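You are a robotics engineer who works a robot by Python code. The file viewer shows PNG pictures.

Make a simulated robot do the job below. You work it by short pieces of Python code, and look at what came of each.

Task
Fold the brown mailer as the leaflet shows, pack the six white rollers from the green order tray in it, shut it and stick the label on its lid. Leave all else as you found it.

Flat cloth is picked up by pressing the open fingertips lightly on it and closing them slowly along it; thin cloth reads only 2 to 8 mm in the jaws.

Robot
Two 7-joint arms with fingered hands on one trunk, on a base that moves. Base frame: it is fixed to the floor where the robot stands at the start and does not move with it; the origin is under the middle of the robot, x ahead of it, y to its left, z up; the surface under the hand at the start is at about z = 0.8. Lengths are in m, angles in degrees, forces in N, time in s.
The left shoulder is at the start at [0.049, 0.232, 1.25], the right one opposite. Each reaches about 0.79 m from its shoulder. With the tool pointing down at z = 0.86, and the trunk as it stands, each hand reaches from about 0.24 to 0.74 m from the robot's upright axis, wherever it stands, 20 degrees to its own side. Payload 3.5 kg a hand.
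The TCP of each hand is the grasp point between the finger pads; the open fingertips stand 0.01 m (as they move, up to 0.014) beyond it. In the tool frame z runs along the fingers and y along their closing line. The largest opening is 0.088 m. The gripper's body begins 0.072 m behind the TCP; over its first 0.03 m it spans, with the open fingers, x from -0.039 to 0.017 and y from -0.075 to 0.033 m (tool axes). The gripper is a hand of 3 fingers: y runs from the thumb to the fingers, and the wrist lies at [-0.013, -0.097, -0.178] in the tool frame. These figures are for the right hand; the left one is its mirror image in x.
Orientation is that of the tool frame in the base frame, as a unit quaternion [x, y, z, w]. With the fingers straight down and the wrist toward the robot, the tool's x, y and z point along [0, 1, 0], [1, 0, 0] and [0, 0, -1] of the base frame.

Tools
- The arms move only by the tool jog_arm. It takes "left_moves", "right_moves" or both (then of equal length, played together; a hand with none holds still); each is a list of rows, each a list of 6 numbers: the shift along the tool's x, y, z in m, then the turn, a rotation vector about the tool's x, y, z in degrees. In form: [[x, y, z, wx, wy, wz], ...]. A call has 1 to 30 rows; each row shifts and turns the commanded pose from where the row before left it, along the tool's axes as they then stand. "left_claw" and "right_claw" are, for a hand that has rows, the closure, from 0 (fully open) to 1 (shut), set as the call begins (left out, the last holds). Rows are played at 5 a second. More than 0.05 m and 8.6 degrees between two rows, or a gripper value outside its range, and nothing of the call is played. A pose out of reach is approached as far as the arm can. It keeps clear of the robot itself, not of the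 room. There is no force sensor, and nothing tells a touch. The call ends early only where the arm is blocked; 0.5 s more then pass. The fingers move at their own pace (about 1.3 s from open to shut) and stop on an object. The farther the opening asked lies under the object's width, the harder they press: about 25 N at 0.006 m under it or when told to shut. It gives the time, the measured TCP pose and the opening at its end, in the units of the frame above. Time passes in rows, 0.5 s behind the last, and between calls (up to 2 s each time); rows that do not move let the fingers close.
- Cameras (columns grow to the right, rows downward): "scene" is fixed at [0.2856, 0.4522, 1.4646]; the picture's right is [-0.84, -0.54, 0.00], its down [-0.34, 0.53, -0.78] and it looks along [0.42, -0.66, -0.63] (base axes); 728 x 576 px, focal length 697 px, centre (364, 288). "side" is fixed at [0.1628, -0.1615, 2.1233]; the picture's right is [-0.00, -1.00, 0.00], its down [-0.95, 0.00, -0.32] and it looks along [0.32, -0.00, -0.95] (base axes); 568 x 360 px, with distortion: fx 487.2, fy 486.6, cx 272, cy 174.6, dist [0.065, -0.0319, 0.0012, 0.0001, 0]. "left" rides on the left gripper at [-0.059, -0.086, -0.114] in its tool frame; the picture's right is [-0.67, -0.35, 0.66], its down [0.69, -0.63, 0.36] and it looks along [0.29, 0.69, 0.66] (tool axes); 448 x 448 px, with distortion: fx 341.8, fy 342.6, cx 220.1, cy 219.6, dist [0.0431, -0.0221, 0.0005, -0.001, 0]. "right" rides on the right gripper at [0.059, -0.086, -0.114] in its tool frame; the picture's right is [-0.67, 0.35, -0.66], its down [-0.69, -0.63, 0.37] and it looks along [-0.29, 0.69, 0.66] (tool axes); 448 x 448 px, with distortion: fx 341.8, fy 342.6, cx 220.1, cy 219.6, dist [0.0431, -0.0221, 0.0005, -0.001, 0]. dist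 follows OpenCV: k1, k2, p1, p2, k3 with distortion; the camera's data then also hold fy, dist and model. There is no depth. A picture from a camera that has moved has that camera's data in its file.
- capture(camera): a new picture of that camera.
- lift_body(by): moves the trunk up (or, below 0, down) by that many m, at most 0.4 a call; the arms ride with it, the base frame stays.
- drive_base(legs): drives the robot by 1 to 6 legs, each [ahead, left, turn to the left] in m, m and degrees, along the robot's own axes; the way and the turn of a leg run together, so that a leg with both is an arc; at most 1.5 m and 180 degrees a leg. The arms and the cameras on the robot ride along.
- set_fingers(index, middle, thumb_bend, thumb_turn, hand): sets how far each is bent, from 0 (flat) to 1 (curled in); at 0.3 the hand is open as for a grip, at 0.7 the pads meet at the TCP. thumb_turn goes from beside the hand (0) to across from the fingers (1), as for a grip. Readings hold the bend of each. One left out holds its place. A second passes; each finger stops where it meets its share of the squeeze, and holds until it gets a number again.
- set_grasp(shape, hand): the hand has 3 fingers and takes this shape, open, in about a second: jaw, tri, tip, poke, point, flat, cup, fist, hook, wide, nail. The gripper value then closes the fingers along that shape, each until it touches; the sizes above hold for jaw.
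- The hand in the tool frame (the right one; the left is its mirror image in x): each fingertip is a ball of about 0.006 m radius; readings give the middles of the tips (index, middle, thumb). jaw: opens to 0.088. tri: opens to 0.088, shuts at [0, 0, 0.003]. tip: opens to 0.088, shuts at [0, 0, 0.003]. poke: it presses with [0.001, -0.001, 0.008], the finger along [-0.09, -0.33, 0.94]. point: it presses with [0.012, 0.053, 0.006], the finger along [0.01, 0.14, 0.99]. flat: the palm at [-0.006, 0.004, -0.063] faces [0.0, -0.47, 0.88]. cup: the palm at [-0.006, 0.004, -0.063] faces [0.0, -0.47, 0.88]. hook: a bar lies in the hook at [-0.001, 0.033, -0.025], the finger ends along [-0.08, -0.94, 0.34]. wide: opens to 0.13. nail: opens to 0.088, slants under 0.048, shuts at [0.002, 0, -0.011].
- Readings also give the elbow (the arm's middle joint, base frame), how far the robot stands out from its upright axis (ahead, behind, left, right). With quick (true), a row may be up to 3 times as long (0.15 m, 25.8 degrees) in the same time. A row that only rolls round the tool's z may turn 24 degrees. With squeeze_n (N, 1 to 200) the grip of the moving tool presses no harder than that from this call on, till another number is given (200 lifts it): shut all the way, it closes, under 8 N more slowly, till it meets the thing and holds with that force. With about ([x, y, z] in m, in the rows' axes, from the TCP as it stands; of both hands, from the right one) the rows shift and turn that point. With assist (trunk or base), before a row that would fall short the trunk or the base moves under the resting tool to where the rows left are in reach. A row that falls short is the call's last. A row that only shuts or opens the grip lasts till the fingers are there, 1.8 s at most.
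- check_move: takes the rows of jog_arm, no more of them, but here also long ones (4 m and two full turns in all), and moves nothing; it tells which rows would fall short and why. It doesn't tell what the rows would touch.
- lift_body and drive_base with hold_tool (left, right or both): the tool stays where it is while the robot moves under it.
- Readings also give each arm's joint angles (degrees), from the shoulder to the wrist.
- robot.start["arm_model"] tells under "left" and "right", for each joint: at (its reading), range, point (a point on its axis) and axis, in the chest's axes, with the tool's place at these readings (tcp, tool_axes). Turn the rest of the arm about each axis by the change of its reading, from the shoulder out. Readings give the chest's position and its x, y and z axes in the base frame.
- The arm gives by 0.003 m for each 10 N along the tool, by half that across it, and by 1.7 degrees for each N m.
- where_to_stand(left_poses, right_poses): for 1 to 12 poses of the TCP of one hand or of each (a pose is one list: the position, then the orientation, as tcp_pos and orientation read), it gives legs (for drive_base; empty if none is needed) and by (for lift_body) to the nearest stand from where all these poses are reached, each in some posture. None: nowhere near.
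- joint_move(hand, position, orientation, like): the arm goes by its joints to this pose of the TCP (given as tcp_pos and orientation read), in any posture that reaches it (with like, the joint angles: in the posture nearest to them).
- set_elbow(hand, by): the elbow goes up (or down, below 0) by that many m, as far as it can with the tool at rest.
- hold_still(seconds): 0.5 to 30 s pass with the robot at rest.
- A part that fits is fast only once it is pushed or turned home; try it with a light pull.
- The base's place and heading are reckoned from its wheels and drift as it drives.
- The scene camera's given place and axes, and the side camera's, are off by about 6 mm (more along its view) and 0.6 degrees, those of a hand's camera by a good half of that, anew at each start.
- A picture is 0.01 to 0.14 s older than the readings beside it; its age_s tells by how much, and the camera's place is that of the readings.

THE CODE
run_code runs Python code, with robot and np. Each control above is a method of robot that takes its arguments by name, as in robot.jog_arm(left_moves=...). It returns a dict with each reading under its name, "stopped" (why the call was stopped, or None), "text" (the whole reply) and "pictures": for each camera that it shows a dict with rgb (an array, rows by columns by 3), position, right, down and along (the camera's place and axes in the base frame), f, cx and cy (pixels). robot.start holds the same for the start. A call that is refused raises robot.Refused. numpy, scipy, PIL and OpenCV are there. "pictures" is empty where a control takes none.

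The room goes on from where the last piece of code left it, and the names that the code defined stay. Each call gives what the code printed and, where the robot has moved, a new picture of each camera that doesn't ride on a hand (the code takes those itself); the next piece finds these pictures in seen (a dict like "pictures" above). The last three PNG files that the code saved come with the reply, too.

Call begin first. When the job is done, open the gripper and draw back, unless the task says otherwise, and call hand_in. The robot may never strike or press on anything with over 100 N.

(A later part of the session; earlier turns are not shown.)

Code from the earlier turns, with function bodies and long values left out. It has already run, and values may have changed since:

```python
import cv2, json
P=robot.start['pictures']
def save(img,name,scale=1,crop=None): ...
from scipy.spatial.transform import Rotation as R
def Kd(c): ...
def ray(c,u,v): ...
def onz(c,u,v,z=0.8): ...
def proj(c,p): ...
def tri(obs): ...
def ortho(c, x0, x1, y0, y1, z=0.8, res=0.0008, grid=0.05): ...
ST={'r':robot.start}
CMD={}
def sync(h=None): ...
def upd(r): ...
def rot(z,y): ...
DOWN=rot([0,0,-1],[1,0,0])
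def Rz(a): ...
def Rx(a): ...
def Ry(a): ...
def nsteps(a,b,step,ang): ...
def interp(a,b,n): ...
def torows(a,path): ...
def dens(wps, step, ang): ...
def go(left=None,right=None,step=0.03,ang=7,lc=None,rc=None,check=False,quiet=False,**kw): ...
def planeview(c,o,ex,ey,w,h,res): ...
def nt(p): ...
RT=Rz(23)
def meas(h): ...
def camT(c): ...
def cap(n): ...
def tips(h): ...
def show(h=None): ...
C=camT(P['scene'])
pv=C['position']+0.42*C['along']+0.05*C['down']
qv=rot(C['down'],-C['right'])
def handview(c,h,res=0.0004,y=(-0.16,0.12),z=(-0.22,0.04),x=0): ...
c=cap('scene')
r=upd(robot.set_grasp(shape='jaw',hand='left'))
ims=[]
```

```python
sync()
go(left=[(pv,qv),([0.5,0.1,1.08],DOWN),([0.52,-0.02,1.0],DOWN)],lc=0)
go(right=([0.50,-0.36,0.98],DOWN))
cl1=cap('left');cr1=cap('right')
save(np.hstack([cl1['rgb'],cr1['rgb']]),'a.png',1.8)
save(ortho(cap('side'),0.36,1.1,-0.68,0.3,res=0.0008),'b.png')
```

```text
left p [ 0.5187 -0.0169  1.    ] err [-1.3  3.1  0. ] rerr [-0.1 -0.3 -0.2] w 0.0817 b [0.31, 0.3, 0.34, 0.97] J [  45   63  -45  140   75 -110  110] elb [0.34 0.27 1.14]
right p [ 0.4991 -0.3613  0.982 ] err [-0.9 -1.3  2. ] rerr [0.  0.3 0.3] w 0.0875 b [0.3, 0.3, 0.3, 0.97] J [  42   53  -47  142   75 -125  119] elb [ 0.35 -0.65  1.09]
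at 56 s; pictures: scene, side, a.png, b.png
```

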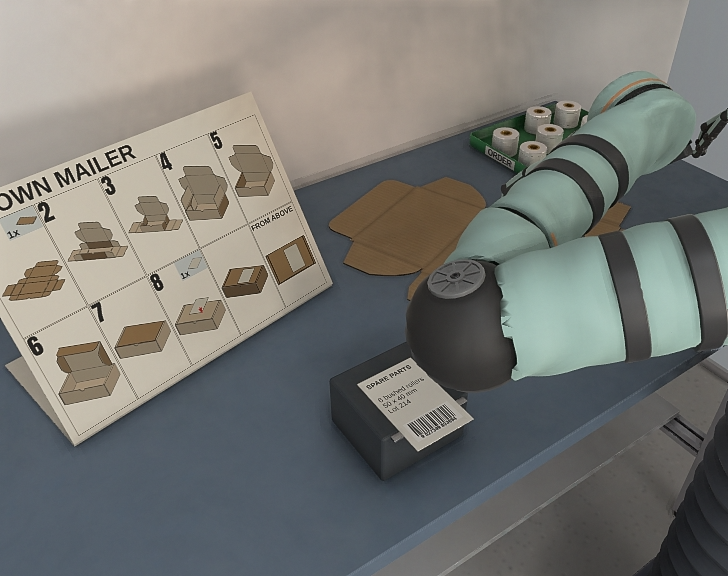

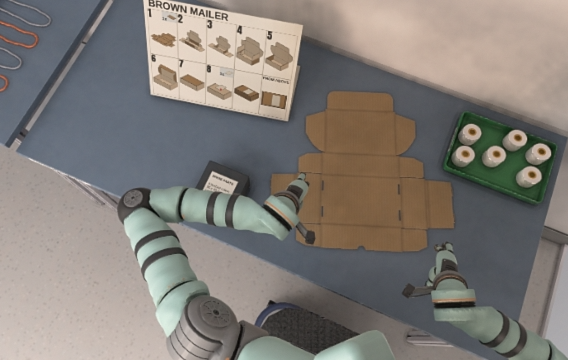

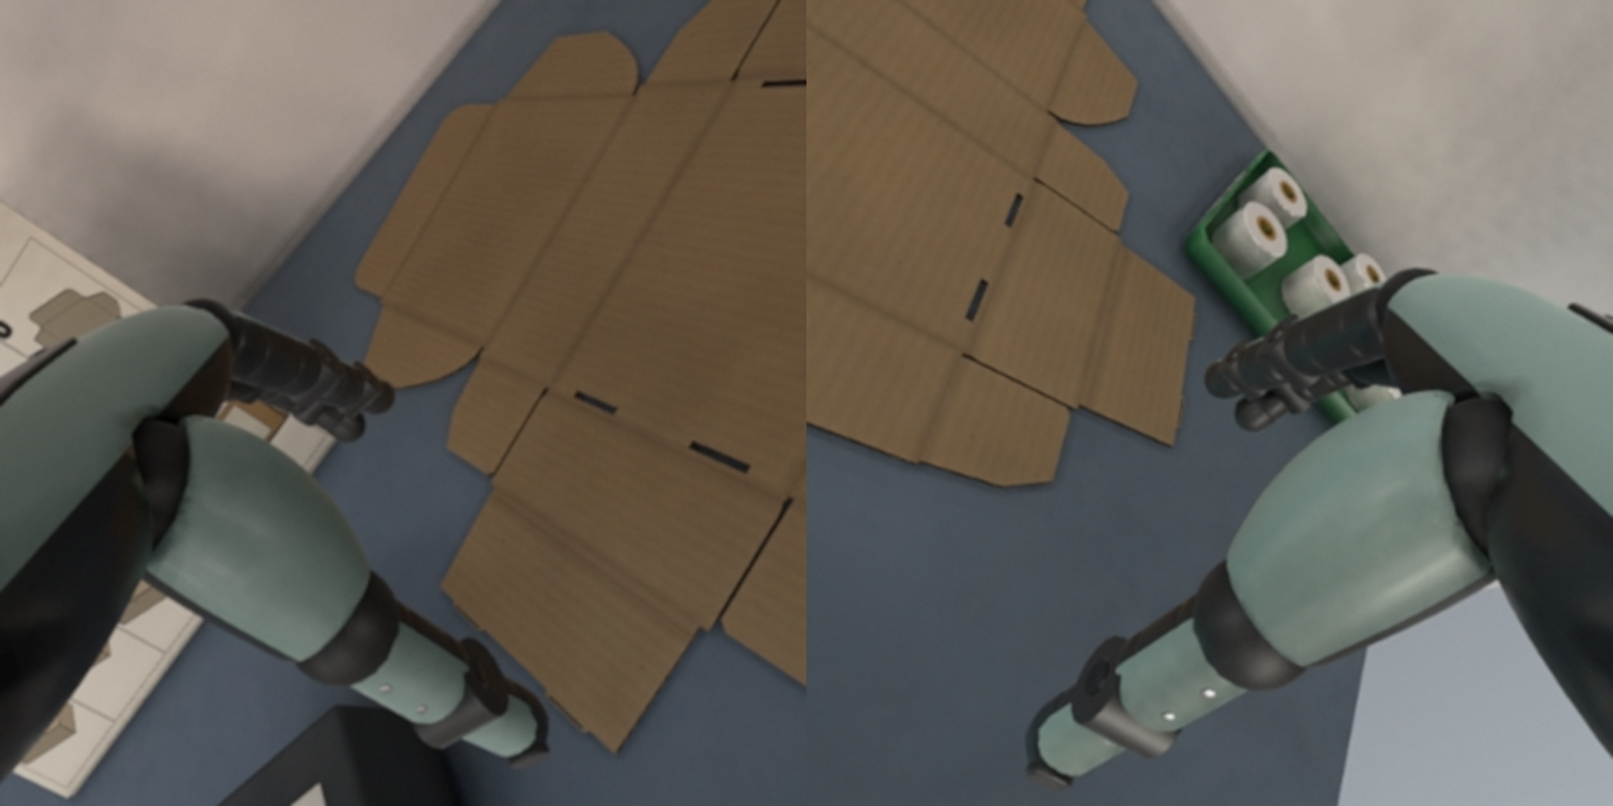

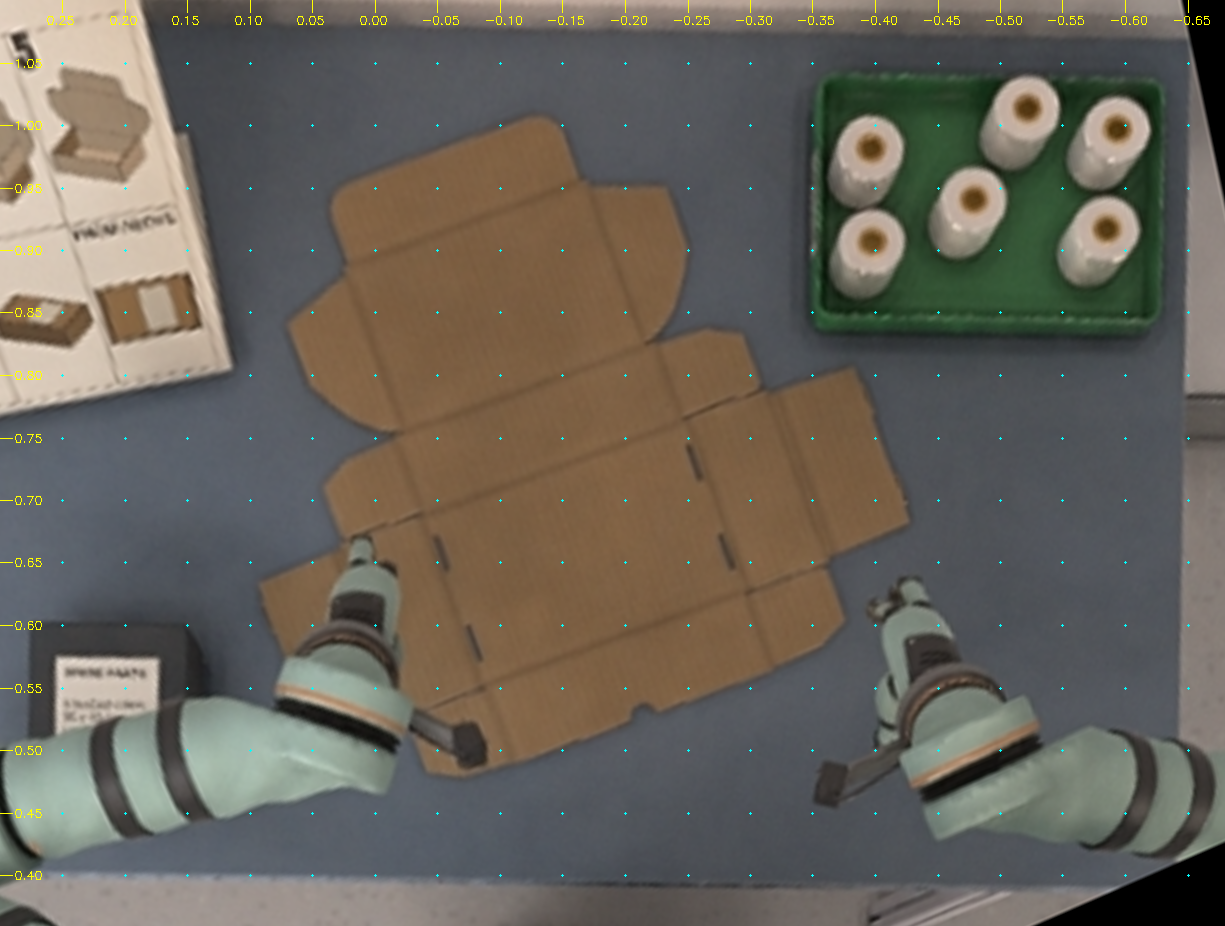

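```python
def go2(left=None,right=None,**kw):
    # free move from the measured pose, with a short settle
    a={}
    for h,w in (('left',left),('right',right)):
        if w is not None:
            sync(h); a[h]=w if isinstance(w,list) else [w]; a[h]=a[h]+[a[h][-1]]
    return go(**a,**kw)
CAL={'left':[],'right':[]}
def shot(h):
    c=cap(h); c['tcp']=meas(h); return c
posesR=[([0.58,-0.28,0.97],DOWN),([0.60,-0.24,0.90],DOWN),([0.62,-0.30,0.92],Rz(25)*DOWN),([0.62,-0.22,0.93],Rz(-15)*DOWN),([0.68,-0.25,0.95],Ry(15)*DOWN),([0.60,-0.27,0.90],Ry(-15)*DOWN),([0.68,-0.32,0.92],Rz(50)*DOWN),([0.60,-0.28,0.92],Rx(20)*DOWN)]
go2(left=([0.58,0.1,1.02],DOWN))
for p in posesR:
    go2(right=p); CAL['right'].append(shot('right'))
go2(right=([0.58,-0.45,1.0],DOWN))
Mir=np.diag([1,-1,1])
def mirror(q):
    M=Mir@q.as_matrix()@np.diag([-1,1,1]); return R.from_matrix(M)
for p,q in posesR:
    go2(left=([p[0]-0.03,-0.34-p[1],p[2]+0.01],mirror(q))); CAL['left'].append(shot('left'))
for h,n in (('left','a.png'),('right','b.png')):
    ims=[c['rgb'] for c in CAL[h]]
    save(np.vstack([np.hstack(ims[:4]),np.hstack(ims[4:])]),n)
```

```text
left p [0.5785 0.0965 1.0173] err [-1.5 -3.5 -2.7] rerr [ 0.1 -0.1 -0. ] w 0.0817 b [0.31, 0.3, 0.34, 0.97] J [ 36  78 -32 125  78 -84  79] elb [0.28 0.31 1.18]
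right p [ 0.5807 -0.279   0.9676] err [ 0.7  1.  -2.4] rerr [-0.1 -0.2 -0.2] w 0.0875 b [0.3, 0.3, 0.3, 0.97] J [  52   35  -52  118   68 -121  114] elb [ 0.41 -0.56  1.07]
right p [ 0.6002 -0.24    0.9017] err [0.2 0.  1.7] rerr [-0.1 -0.1 -0.2] w 0.0877 b [0.3, 0.3, 0.3, 0.97] J [  51   27  -58  104   54 -108  107] elb [ 0.41 -0.52  1.05]
right p [ 0.6208 -0.3002  0.9192] err [ 0.8 -0.2 -0.8] rerr [0.  0.  0.1] w 0.0877 b [0.3, 0.3, 0.3, 0.97] J [ 51  45 -56 107  60 -78  67] elb [ 0.39 -0.6   1.09]
right p [ 0.6189 -0.2189  0.9309] err [-1.1  1.1  0.9] rerr [-0.2  0.2  0.1] w 0.0877 b [0.3, 0.3, 0.3, 0.97] J [  56   19  -56   96   61 -125  126] elb [ 0.42 -0.48  1.06]
right p [ 0.6779 -0.2535  0.9469] err [-2.1 -3.5 -3.1] rerr [ 0.1 -0.2  0.2] w 0.0877 b [0.3, 0.3, 0.3, 0.97] J [  63   23  -48   78   75 -107   88] elb [ 0.45 -0.49  1.1 ]
right p [ 0.601  -0.2678  0.9022] err [1.  2.2 2.2] rerr [ 0.4  0.3 -0.3] w 0.0877 b [0.3, 0.3, 0.3, 0.97] J [  44   32  -61  112   32 -102  109] elb [ 0.38 -0.56  1.03]
right p [ 0.6809 -0.3173  0.9198] err [ 0.9  2.7 -0.2] rerr [-0.2 -0.4 -0. ] w 0.0877 b [0.3, 0.3, 0.3, 0.97] J [ 68  49 -74  86  90 -46  14] elb [ 0.43 -0.6   1.17]
right p [ 0.5988 -0.2818  0.9221] err [-1.2 -1.8  2.1] rerr [0.1 0.2 0.1] w 0.0877 b [0.3, 0.3, 0.3, 0.97] J [ 53  49 -64 114  51 -73 108] elb [ 0.39 -0.62  1.11]
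right p [ 0.58   -0.4524  0.9977] err [-0.  -2.4 -2.3] rerr [-0.2 -0.  -0. ] w 0.0877 b [0.3, 0.3, 0.3, 0.97] J [ 59  78 -62 128  70 -80  96] elb [ 0.33 -0.7   1.22]
left p [ 0.5492 -0.0607  0.9806] err [-0.8 -0.7  0.6] rerr [ 0.1 -0.1 -0. ] w 0.0817 b [0.31, 0.3, 0.34, 0.97] J [  49   51  -51  131   71 -114  112] elb [0.37 0.22 1.11]
left p [ 0.5704 -0.0967  0.9092] err [ 0.4  3.3 -0.8] rerr [ 0.2 -0.1 -0. ] w 0.0817 b [0.31, 0.3, 0.34, 0.97] J [  46   41  -57  118   56 -106  107] elb [0.37 0.19 1.06]
left p [ 0.5902 -0.0431  0.9318] err [ 0.2 -3.1  1.8] rerr [-0.2  0.  -0.2] w 0.0817 b [0.31, 0.3, 0.34, 0.97] J [ 46  58 -53 117  64 -72  63] elb [0.35 0.25 1.12]
left p [ 0.5877 -0.1217  0.9389] err [-2.3 -1.7 -1.1] rerr [-0.2  0.2 -0. ] w 0.0817 b [0.31, 0.3, 0.34, 0.97] J [  54   34  -58  112   68 -126  130] elb [0.41 0.14 1.07]
left p [ 0.6499 -0.0882  0.9628] err [-0.1  1.8  2.8] rerr [ 0.1 -0.2  0.2] w 0.0817 b [0.31, 0.3, 0.34, 0.97] J [  60   37  -49   94   83 -109   91] elb [0.43 0.15 1.11]
left p [ 0.5713 -0.0707  0.9084] err [ 1.3 -0.7 -1.6] rerr [-0.2  0.4  0. ] w 0.0817 b [0.31, 0.3, 0.34, 0.97] J [ 36  45 -57 124  31 -98 105] elb [0.33 0.21 1.05]
left p [ 0.6504 -0.0165  0.9294] err [ 0.4  3.5 -0.6] rerr [ 0.3 -0.3  0. ] w 0.0817 b [0.31, 0.3, 0.34, 0.97] J [ 64  62 -73  95  96 -44   6] elb [0.38 0.24 1.19]
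left p [ 0.5692 -0.0603  0.9311] err [-0.8 -0.3  1.1] rerr [-0.5 -0.3  0.1] w 0.0817 b [0.31, 0.3, 0.34, 0.97] J [ 48  63 -62 124  50 -65 105] elb [0.34 0.26 1.14]
at 94 s; pictures: scene, side, a.png, b.png
```

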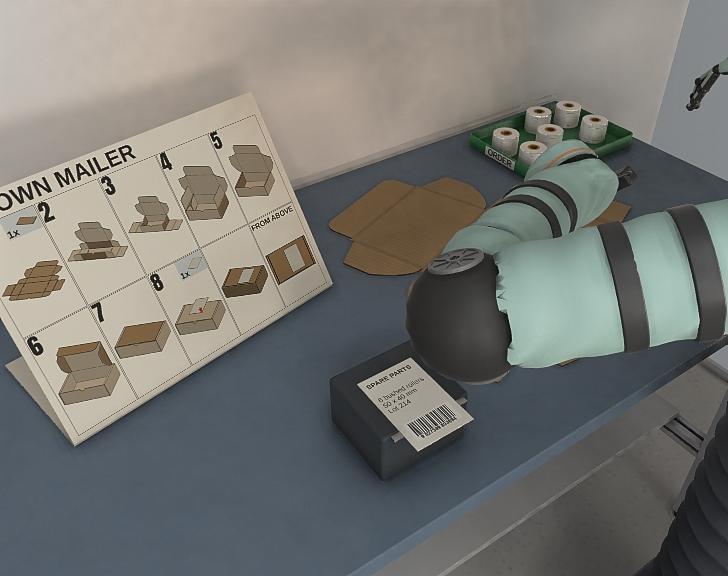

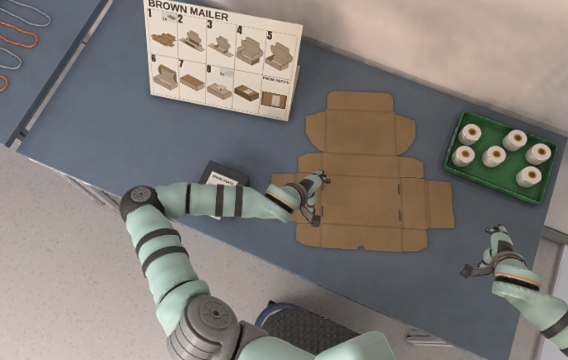

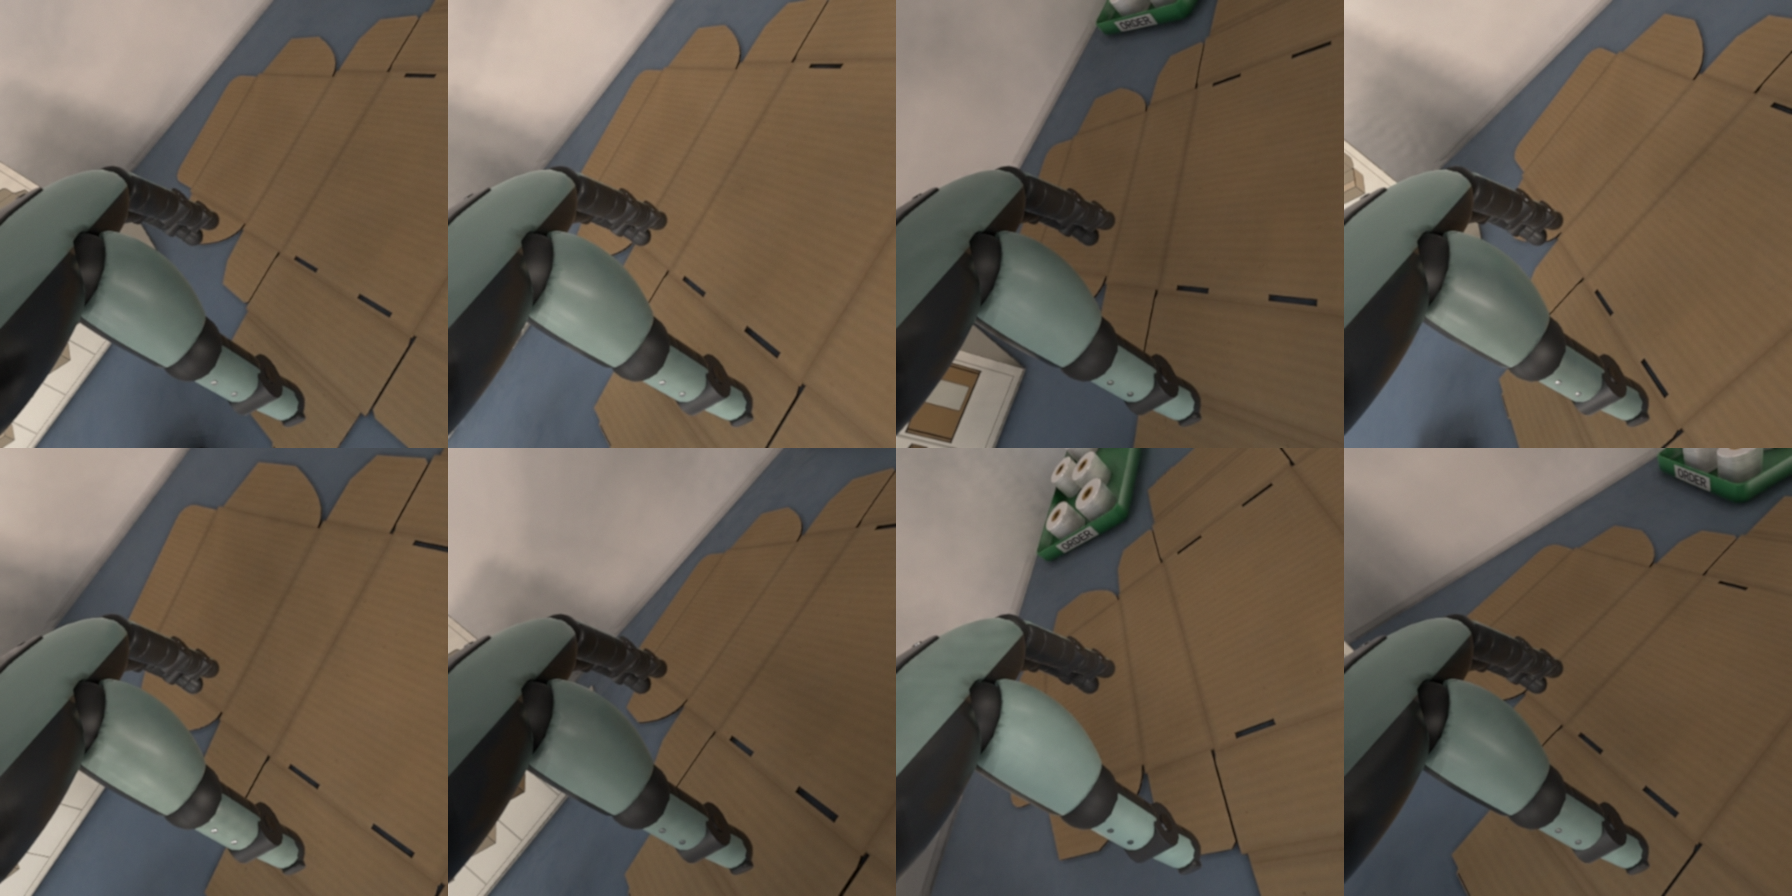

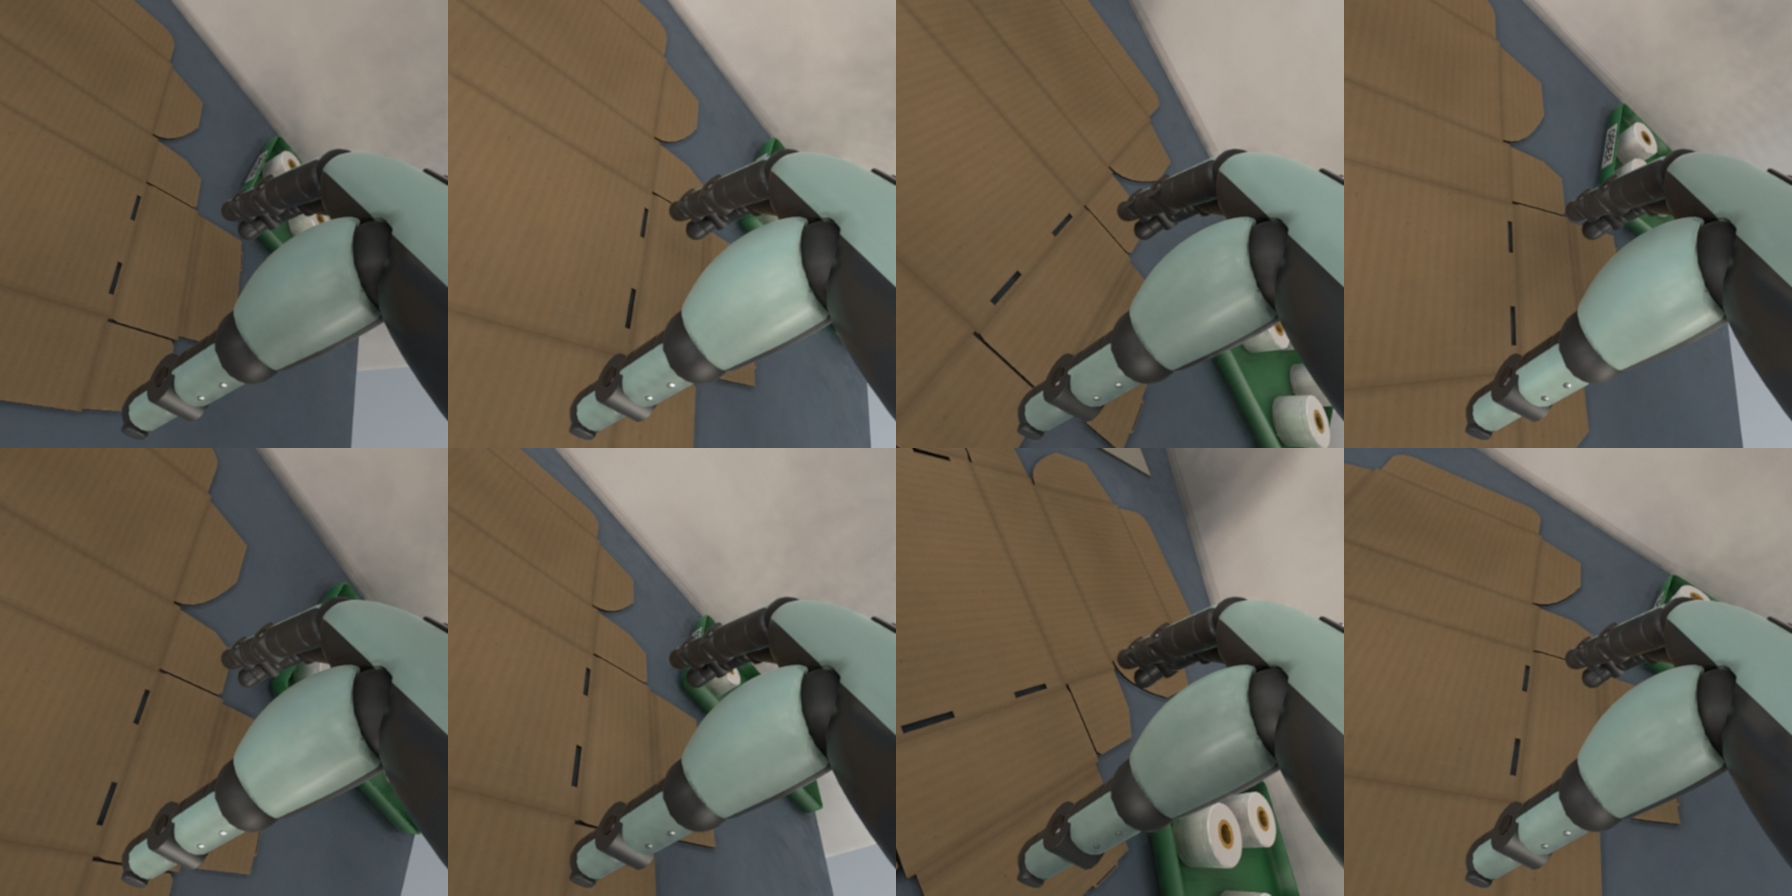

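```python
from scipy.optimize import least_squares
from scipy import ndimage as ndi
def blobs(rgb):
    r=rgb[...,0].astype(float)
    bg=cv2.medianBlur(rgb[...,0],31).astype(float)
    m=(r<0.68*bg)
    lab,n=ndi.label(m); out=[]
    for i in range(1,n+1):
        mm=lab==i; a=mm.sum()
        if a<25 or a>700: continue
        ys,xs=np.nonzero(mm)
        if xs.min()==0 or ys.min()==0 or xs.max()==rgb.shape[1]-1 or ys.max()==rgb.shape[0]-1: continue
        ring=ndi.binary_dilation(mm,iterations=5)&~ndi.binary_dilation(mm,iterations=3)
        px=rgb[ring].astype(float)
        if np.mean(px[:,0]>1.35*px[:,2])<0.98: continue
        out.append((xs.mean(),ys.mean(),a))
    return out
SL0=np.array([[0.650,-0.053,0.803],[0.578,-0.080,0.803],[0.722,-0.256,0.803],[0.650,-0.282,0.803]])
OBS=[]
for h in CAL:
    for c in CAL[h]:
        bl_=blobs(c['rgb'])
        for j,s in enumerate(SL0):
            best=None
            for u,v,a in bl_:
                d=np.linalg.norm(onz(c,u,v,0.803)-s)
                if d<0.02 and (best is None or d<best[0]): best=(d,u,v)
            if best: OBS.append((h,c,j,best[1],best[2]))
print(len(OBS))
def corr(c,x):
    d=dict(c); M=np.stack([c['right'],c['down'],c['along']],1)
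    d['position']=c['position']+M@x[:3]
    M2=M@R.from_rotvec(x[3:6]).as_matrix()
    d['right'],d['down'],d['along']=M2.T
    return d
def res(x):
    X={'left':x[:6],'right':x[6:12]}; pts=np.c_[x[12:20].reshape(4,2),np.full(4,x[20])]
    o=[]
    for h,c,j,u,v in OBS: o+=list(proj(corr(c,X[h]),pts[j])-[u,v])
    o+=list(np.r_[x[:3],x[6:9]]/0.003)+list(np.r_[x[3:6],x[9:12]]/0.006)
    return np.array(o)
x0=np.r_[np.zeros(12),SL0[:,:2].ravel(),0.803]
sol=least_squares(res,x0,loss='soft_l1',x_scale=0.001)
print(sol.x[:6],sol.x[6:12]); print(sol.x[12:20].reshape(4,2),sol.x[20]); print(np.round(res(sol.x),1))
cov=np.linalg.inv(sol.jac.T@sol.jac); print(np.sqrt(np.diag(cov)))
```

```text
38
[-0.     -0.005  -0.0057  0.0023  0.0014 -0.0001] [ 0.0001  0.0005  0.0049  0.0011  0.0072 -0.0026]
[[ 0.6433 -0.055 ]
 [ 0.5722 -0.0812]
 [ 0.7168 -0.255 ]
 [ 0.6453 -0.2812]] 0.8021399018927056
[ 0.1 -0.9  0.1 -0.9  0.1 -0.4 -0.5  0.2 -0.4  0.2 -1.4  0.4  0.3  1.
  0.   1.2  0.1  0.9  0.9  1.1 -0.1  0.2  0.2  0.3  0.2  0.7  0.6  0.9
  0.4 -0.7  0.2 -1.  -0.  -0.3 -0.  -0.3  0.6 -0.7 -0.5 -0.6 -0.4 -0.6
 -0.9 -0.6  0.7 -0.3  0.9 -0.3  0.3  0.1  0.5 -0.4 -1.6  0.4 -1.8  0.
  0.2 -0.2  0.2 -0.8  1.1  0.3  1.5 -0.4 -1.4  0.1 -1.4  0.1 -0.5  0.4
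  0.1 -0.1 -0.1  0.6  0.1  0.4 -0.  -1.7 -1.9  0.   0.2  1.6  0.4  0.2
 -0.   0.2  1.2 -0.4]
[0.0015 0.0017 0.0021 0.0051 0.0041 0.0037 0.002  0.0014 0.0026 0.0049
 0.0071 0.0056 0.0009 0.0009 0.0011 0.001  0.0006 0.0008 0.0009 0.0009
 0.0009]
at 94 s; pictures: none, as the robot has not moved
```

```python
XC={'left':sol.x[:6].copy(),'right':sol.x[6:12].copy(),'scene':np.zeros(6),'side':np.zeros(6)}
SL=np.c_[sol.x[12:20].reshape(4,2),np.full(4,0.803)]
def cap(n):
    r=robot.capture(camera=n); return corr(camT(r['pictures'][n]),XC[n])
BOX={'c':np.array([*SL[:,:2].mean(0),0.80]),'a':20.15}
def B(u,v,w=0): return BOX['c']+Rz(BOX['a']).apply([u,v,w])
def toB(p): return Rz(-BOX['a']).apply(np.array(p)-BOX['c'])
def bview(c,u=(-0.16,0.36),v=(-0.28,0.28),w=0.003,res=0.0005,g=0.02):
    ex=Rz(BOX['a']).apply([0,-1,0]);ey=Rz(BOX['a']).apply([-1,0,0])
    im=planeview(c,B(u[1],v[1],w),ex,ey,v[1]-v[0],u[1]-u[0],res)
    for a in np.arange(np.ceil(u[0]/g),u[1]/g)*g:
        cv2.putText(im,'%d'%round(a*1000),(2,int((u[1]-a)/res)+4),0,0.4,(255,255,0),1)
        for b in np.arange(np.ceil(v[0]/g),v[1]/g)*g:
            cv2.circle(im,(int(round((v[1]-b)/res)),int(round((u[1]-a)/res))),1,(0,255,255),-1)
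    for b in np.arange(np.ceil(v[0]/g),v[1]/g)*g: cv2.putText(im,'%d'%round(b*1000),(int((v[1]-b)/res)-12,12),0,0.4,(255,255,0),1)
    return im
save(bview(corr(cl1,XC['left']),v=(-0.2,0.28),res=0.0004),'a.png')
save(bview(corr(cr1,XC['right']),u=(-0.16,0.2),v=(-0.28,0.1),res=0.0003),'b.png')
save(bview(corr(CAL['right'][6],XC['right']),u=(-0.1,0.36),v=(-0.2,0.2),res=0.0004),'c.png')
```

```text
at 94 s; pictures: a.png, b.png, c.png
```

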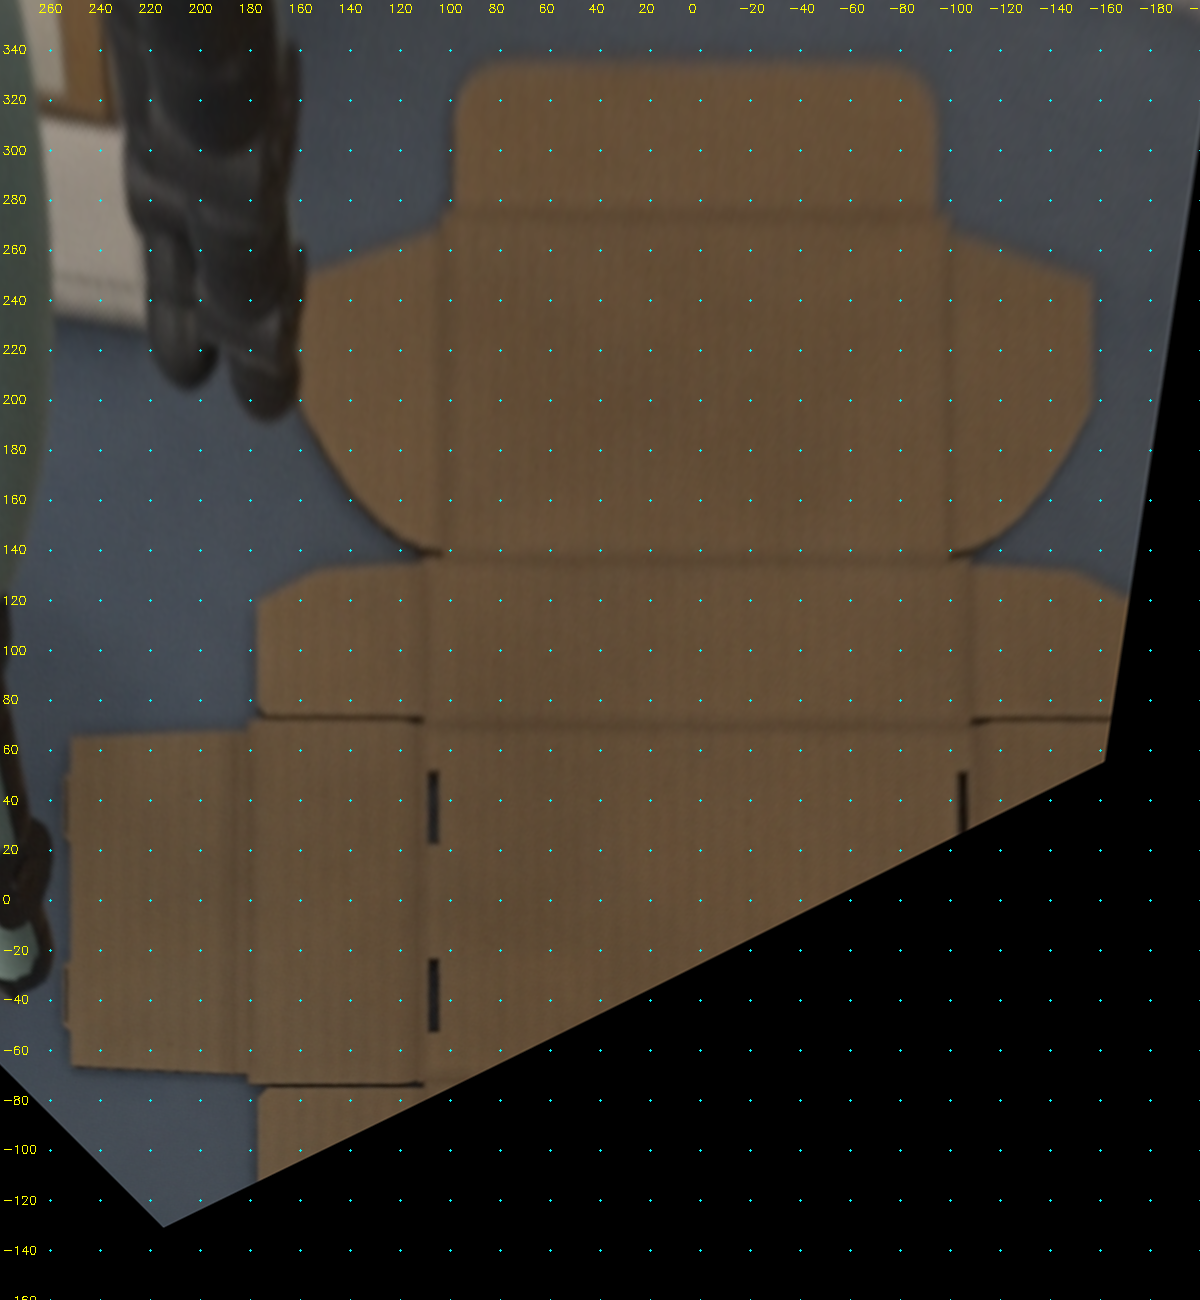

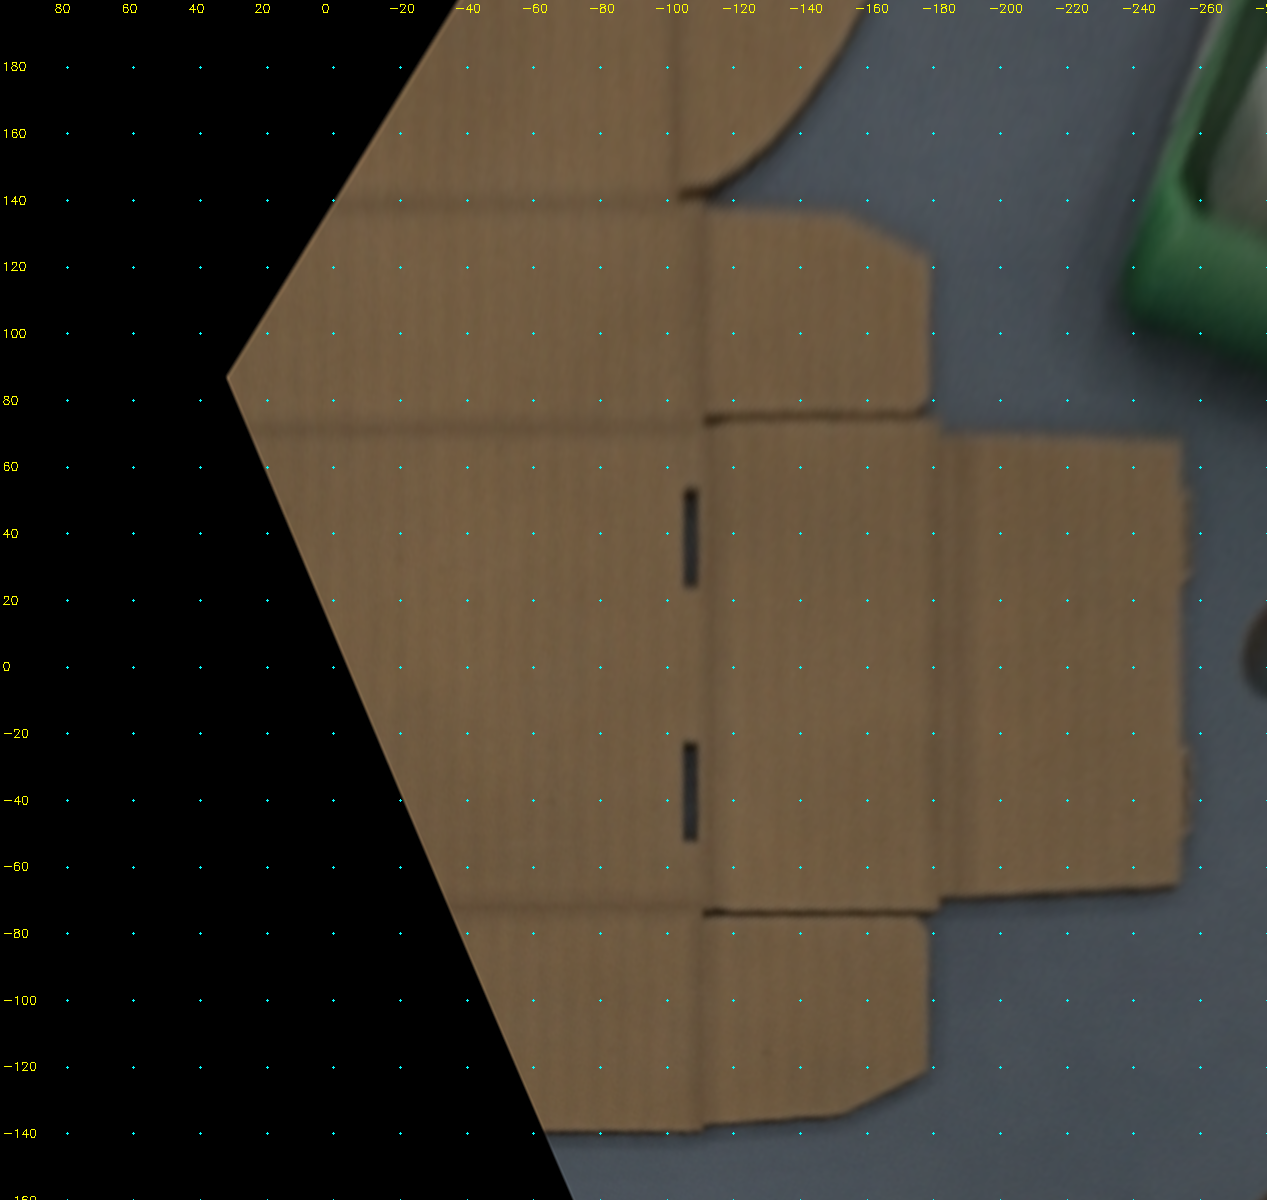

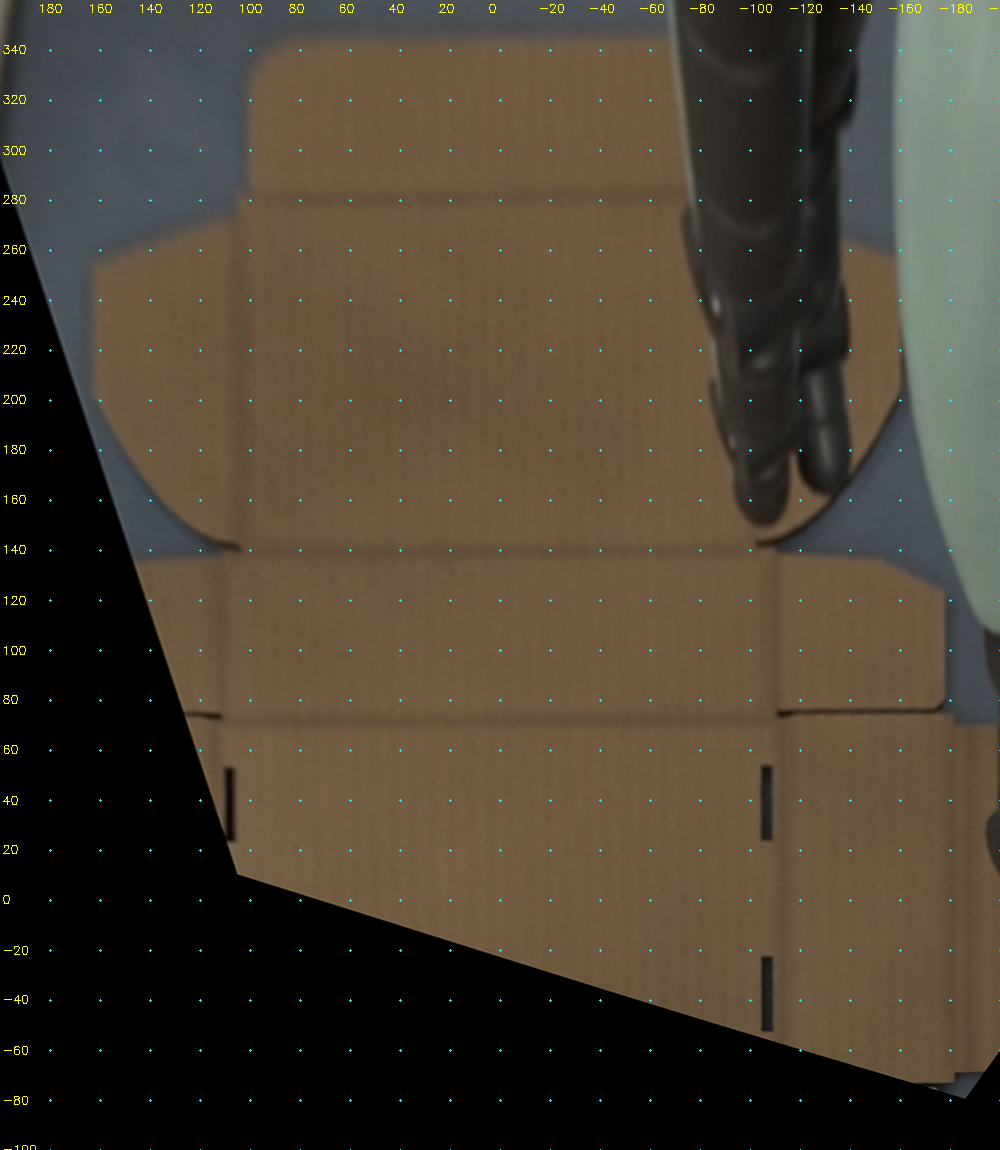

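```python
def mk():
    Pn={}
    Pn['floor']=(None,None,[(-71.5,-112.5),(71.5,-112.5),(71.5,112.5),(-71.5,112.5)])
    Pn['F']=('floor',((-71.5,0),(0,1)),[(-71.5,-110),(-139,-110),(-139,110),(-71.5,110)])
    Pn['K']=('floor',((71.5,0),(0,-1)),[(71.5,-110),(138,-110),(138,110),(71.5,110)])
    Pn['lid']=('K',((138,0),(0,-1)),[(138,-102.5),(278,-102.5),(278,102.5),(138,102.5)])
    Pn['tuck']=('lid',((278,0),(0,-1)),[(278,-98),(322,-98),(335,-92),(340,-80),(340,80),(335,92),(322,98),(278,98)])
    for s,n in ((1,'L'),(-1,'R')):
        f=lambda L:[(a,s*b) for a,b in L]
        Pn['eF'+n]=('F',((0,s*110),(s,0)),f([(-75,110),(-75,178),(-121,178),(-134,153),(-137,110)]))
        Pn['eK'+n]=('K',((0,s*110),(s,0)),f([(75,110),(75,178),(121,178),(134,153),(137,110)]))
        Pn['o'+n]=('floor',((0,s*112.5),(s,0)),f([(-73,112.5),(-73,181),(73,181),(73,112.5)]))
        Pn['s'+n]=('o'+n,((0,s*181),(s,0)),f([(-69.5,181),(-69.5,187),(69.5,187),(69.5,181)]))
        Pn['i'+n]=('s'+n,((0,s*187),(s,0)),f([(-69.5,187),(-66.5,253),(66.5,253),(69.5,187)]))
        Pn['d'+n]=('lid',((0,s*102.5),(s,0)),f([(141,102.5),(142,113),(152,128),(172,145),(200,161),(253,161),(272,102.5)]))
    return Pn
PN=mk(); ANG={k:0. for k in PN}
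HW=0.0015
def ppt(name,u,v,w=0,ang=None):
    # point of a panel (flat mm coordinates, w above mid plane) -> box frame (m)
    ang=ANG if ang is None else {**ANG,**ang}
    p=np.array([u,v,w])*1e-3
    while PN[name][0] is not None:
        (o,ax)=PN[name][1]; o=np.array([*o,0])*1e-3
        p=o+R.from_rotvec(np.radians(ang[name])*np.array([*ax,0.])).apply(p-o); name=PN[name][0]
    return p+[0,0,HW]
def overlay(c,ang=None,scale=2,crop=None,names=None,col=(0,255,0),pts=None):
    im=cv2.resize(c['rgb'],None,fx=scale,fy=scale,interpolation=cv2.INTER_CUBIC).copy()
    def px(P3):
        P3=np.array(P3); d=(P3-c['position']); z=d@c['along']
        ok=(z>0.02)&(np.hypot(d@c['right'],d@c['down'])<1.3*z)
        return (np.atleast_2d(proj(c,P3))+0.5)*scale-0.5,ok
    for n in (names or PN):
        poly=[B(*ppt(n,u,v,0,ang)) for u,v in PN[n][2]]
        L=np.vstack([np.linspace(poly[i],poly[(i+1)%len(poly)],12) for i in range(len(poly))])
        uv,ok=px(L)
        for i in range(len(L)-1):
            if ok[i] and ok[i+1]: cv2.line(im,tuple(np.int32(uv[i]*16)),tuple(np.int32(uv[i+1]*16)),col,1,cv2.LINE_AA,4)
    if pts is not None:
        uv,ok=px(pts)
        for a,o in zip(uv,ok):
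            if o: cv2.circle(im,tuple(np.int32(a)),3,(255,0,0),1)
    if crop is not None:
        x0,y0,x1,y1=[int(a*scale) for a in crop]; im=im[y0:y1,x0:x1]
    return im
C=camT(P['scene']); S=camT(P['side'])
go2(left=([0.55,0.2,1.05],DOWN))
c=camT(robot.capture(camera='scene')['pictures']['scene'])
save(overlay(C,scale=3,crop=(310,160,680,400)),'a.png')
save(overlay(S,scale=5,crop=(255,80,470,265)),'b.png')
print(blobs(C['rgb']))
```

```text
left p [0.5505 0.1975 1.0487] err [ 0.5 -2.5 -1.3] rerr [ 0.2  0.5 -0.3] w 0.0817 b [0.31, 0.3, 0.34, 0.97] J [ 51 108 -58 122  86 -49  57] elb [0.2  0.32 1.31]
[(np.float64(583.5172413793103), np.float64(240.86206896551724), np.int64(29)), (np.float64(479.7741935483871), np.float64(293.1290322580645), np.int64(31)), (np.float64(526.9722222222222), np.float64(312.22222222222223), np.int64(36))]
at 99 s; pictures: scene, side, a.png, b.png
```

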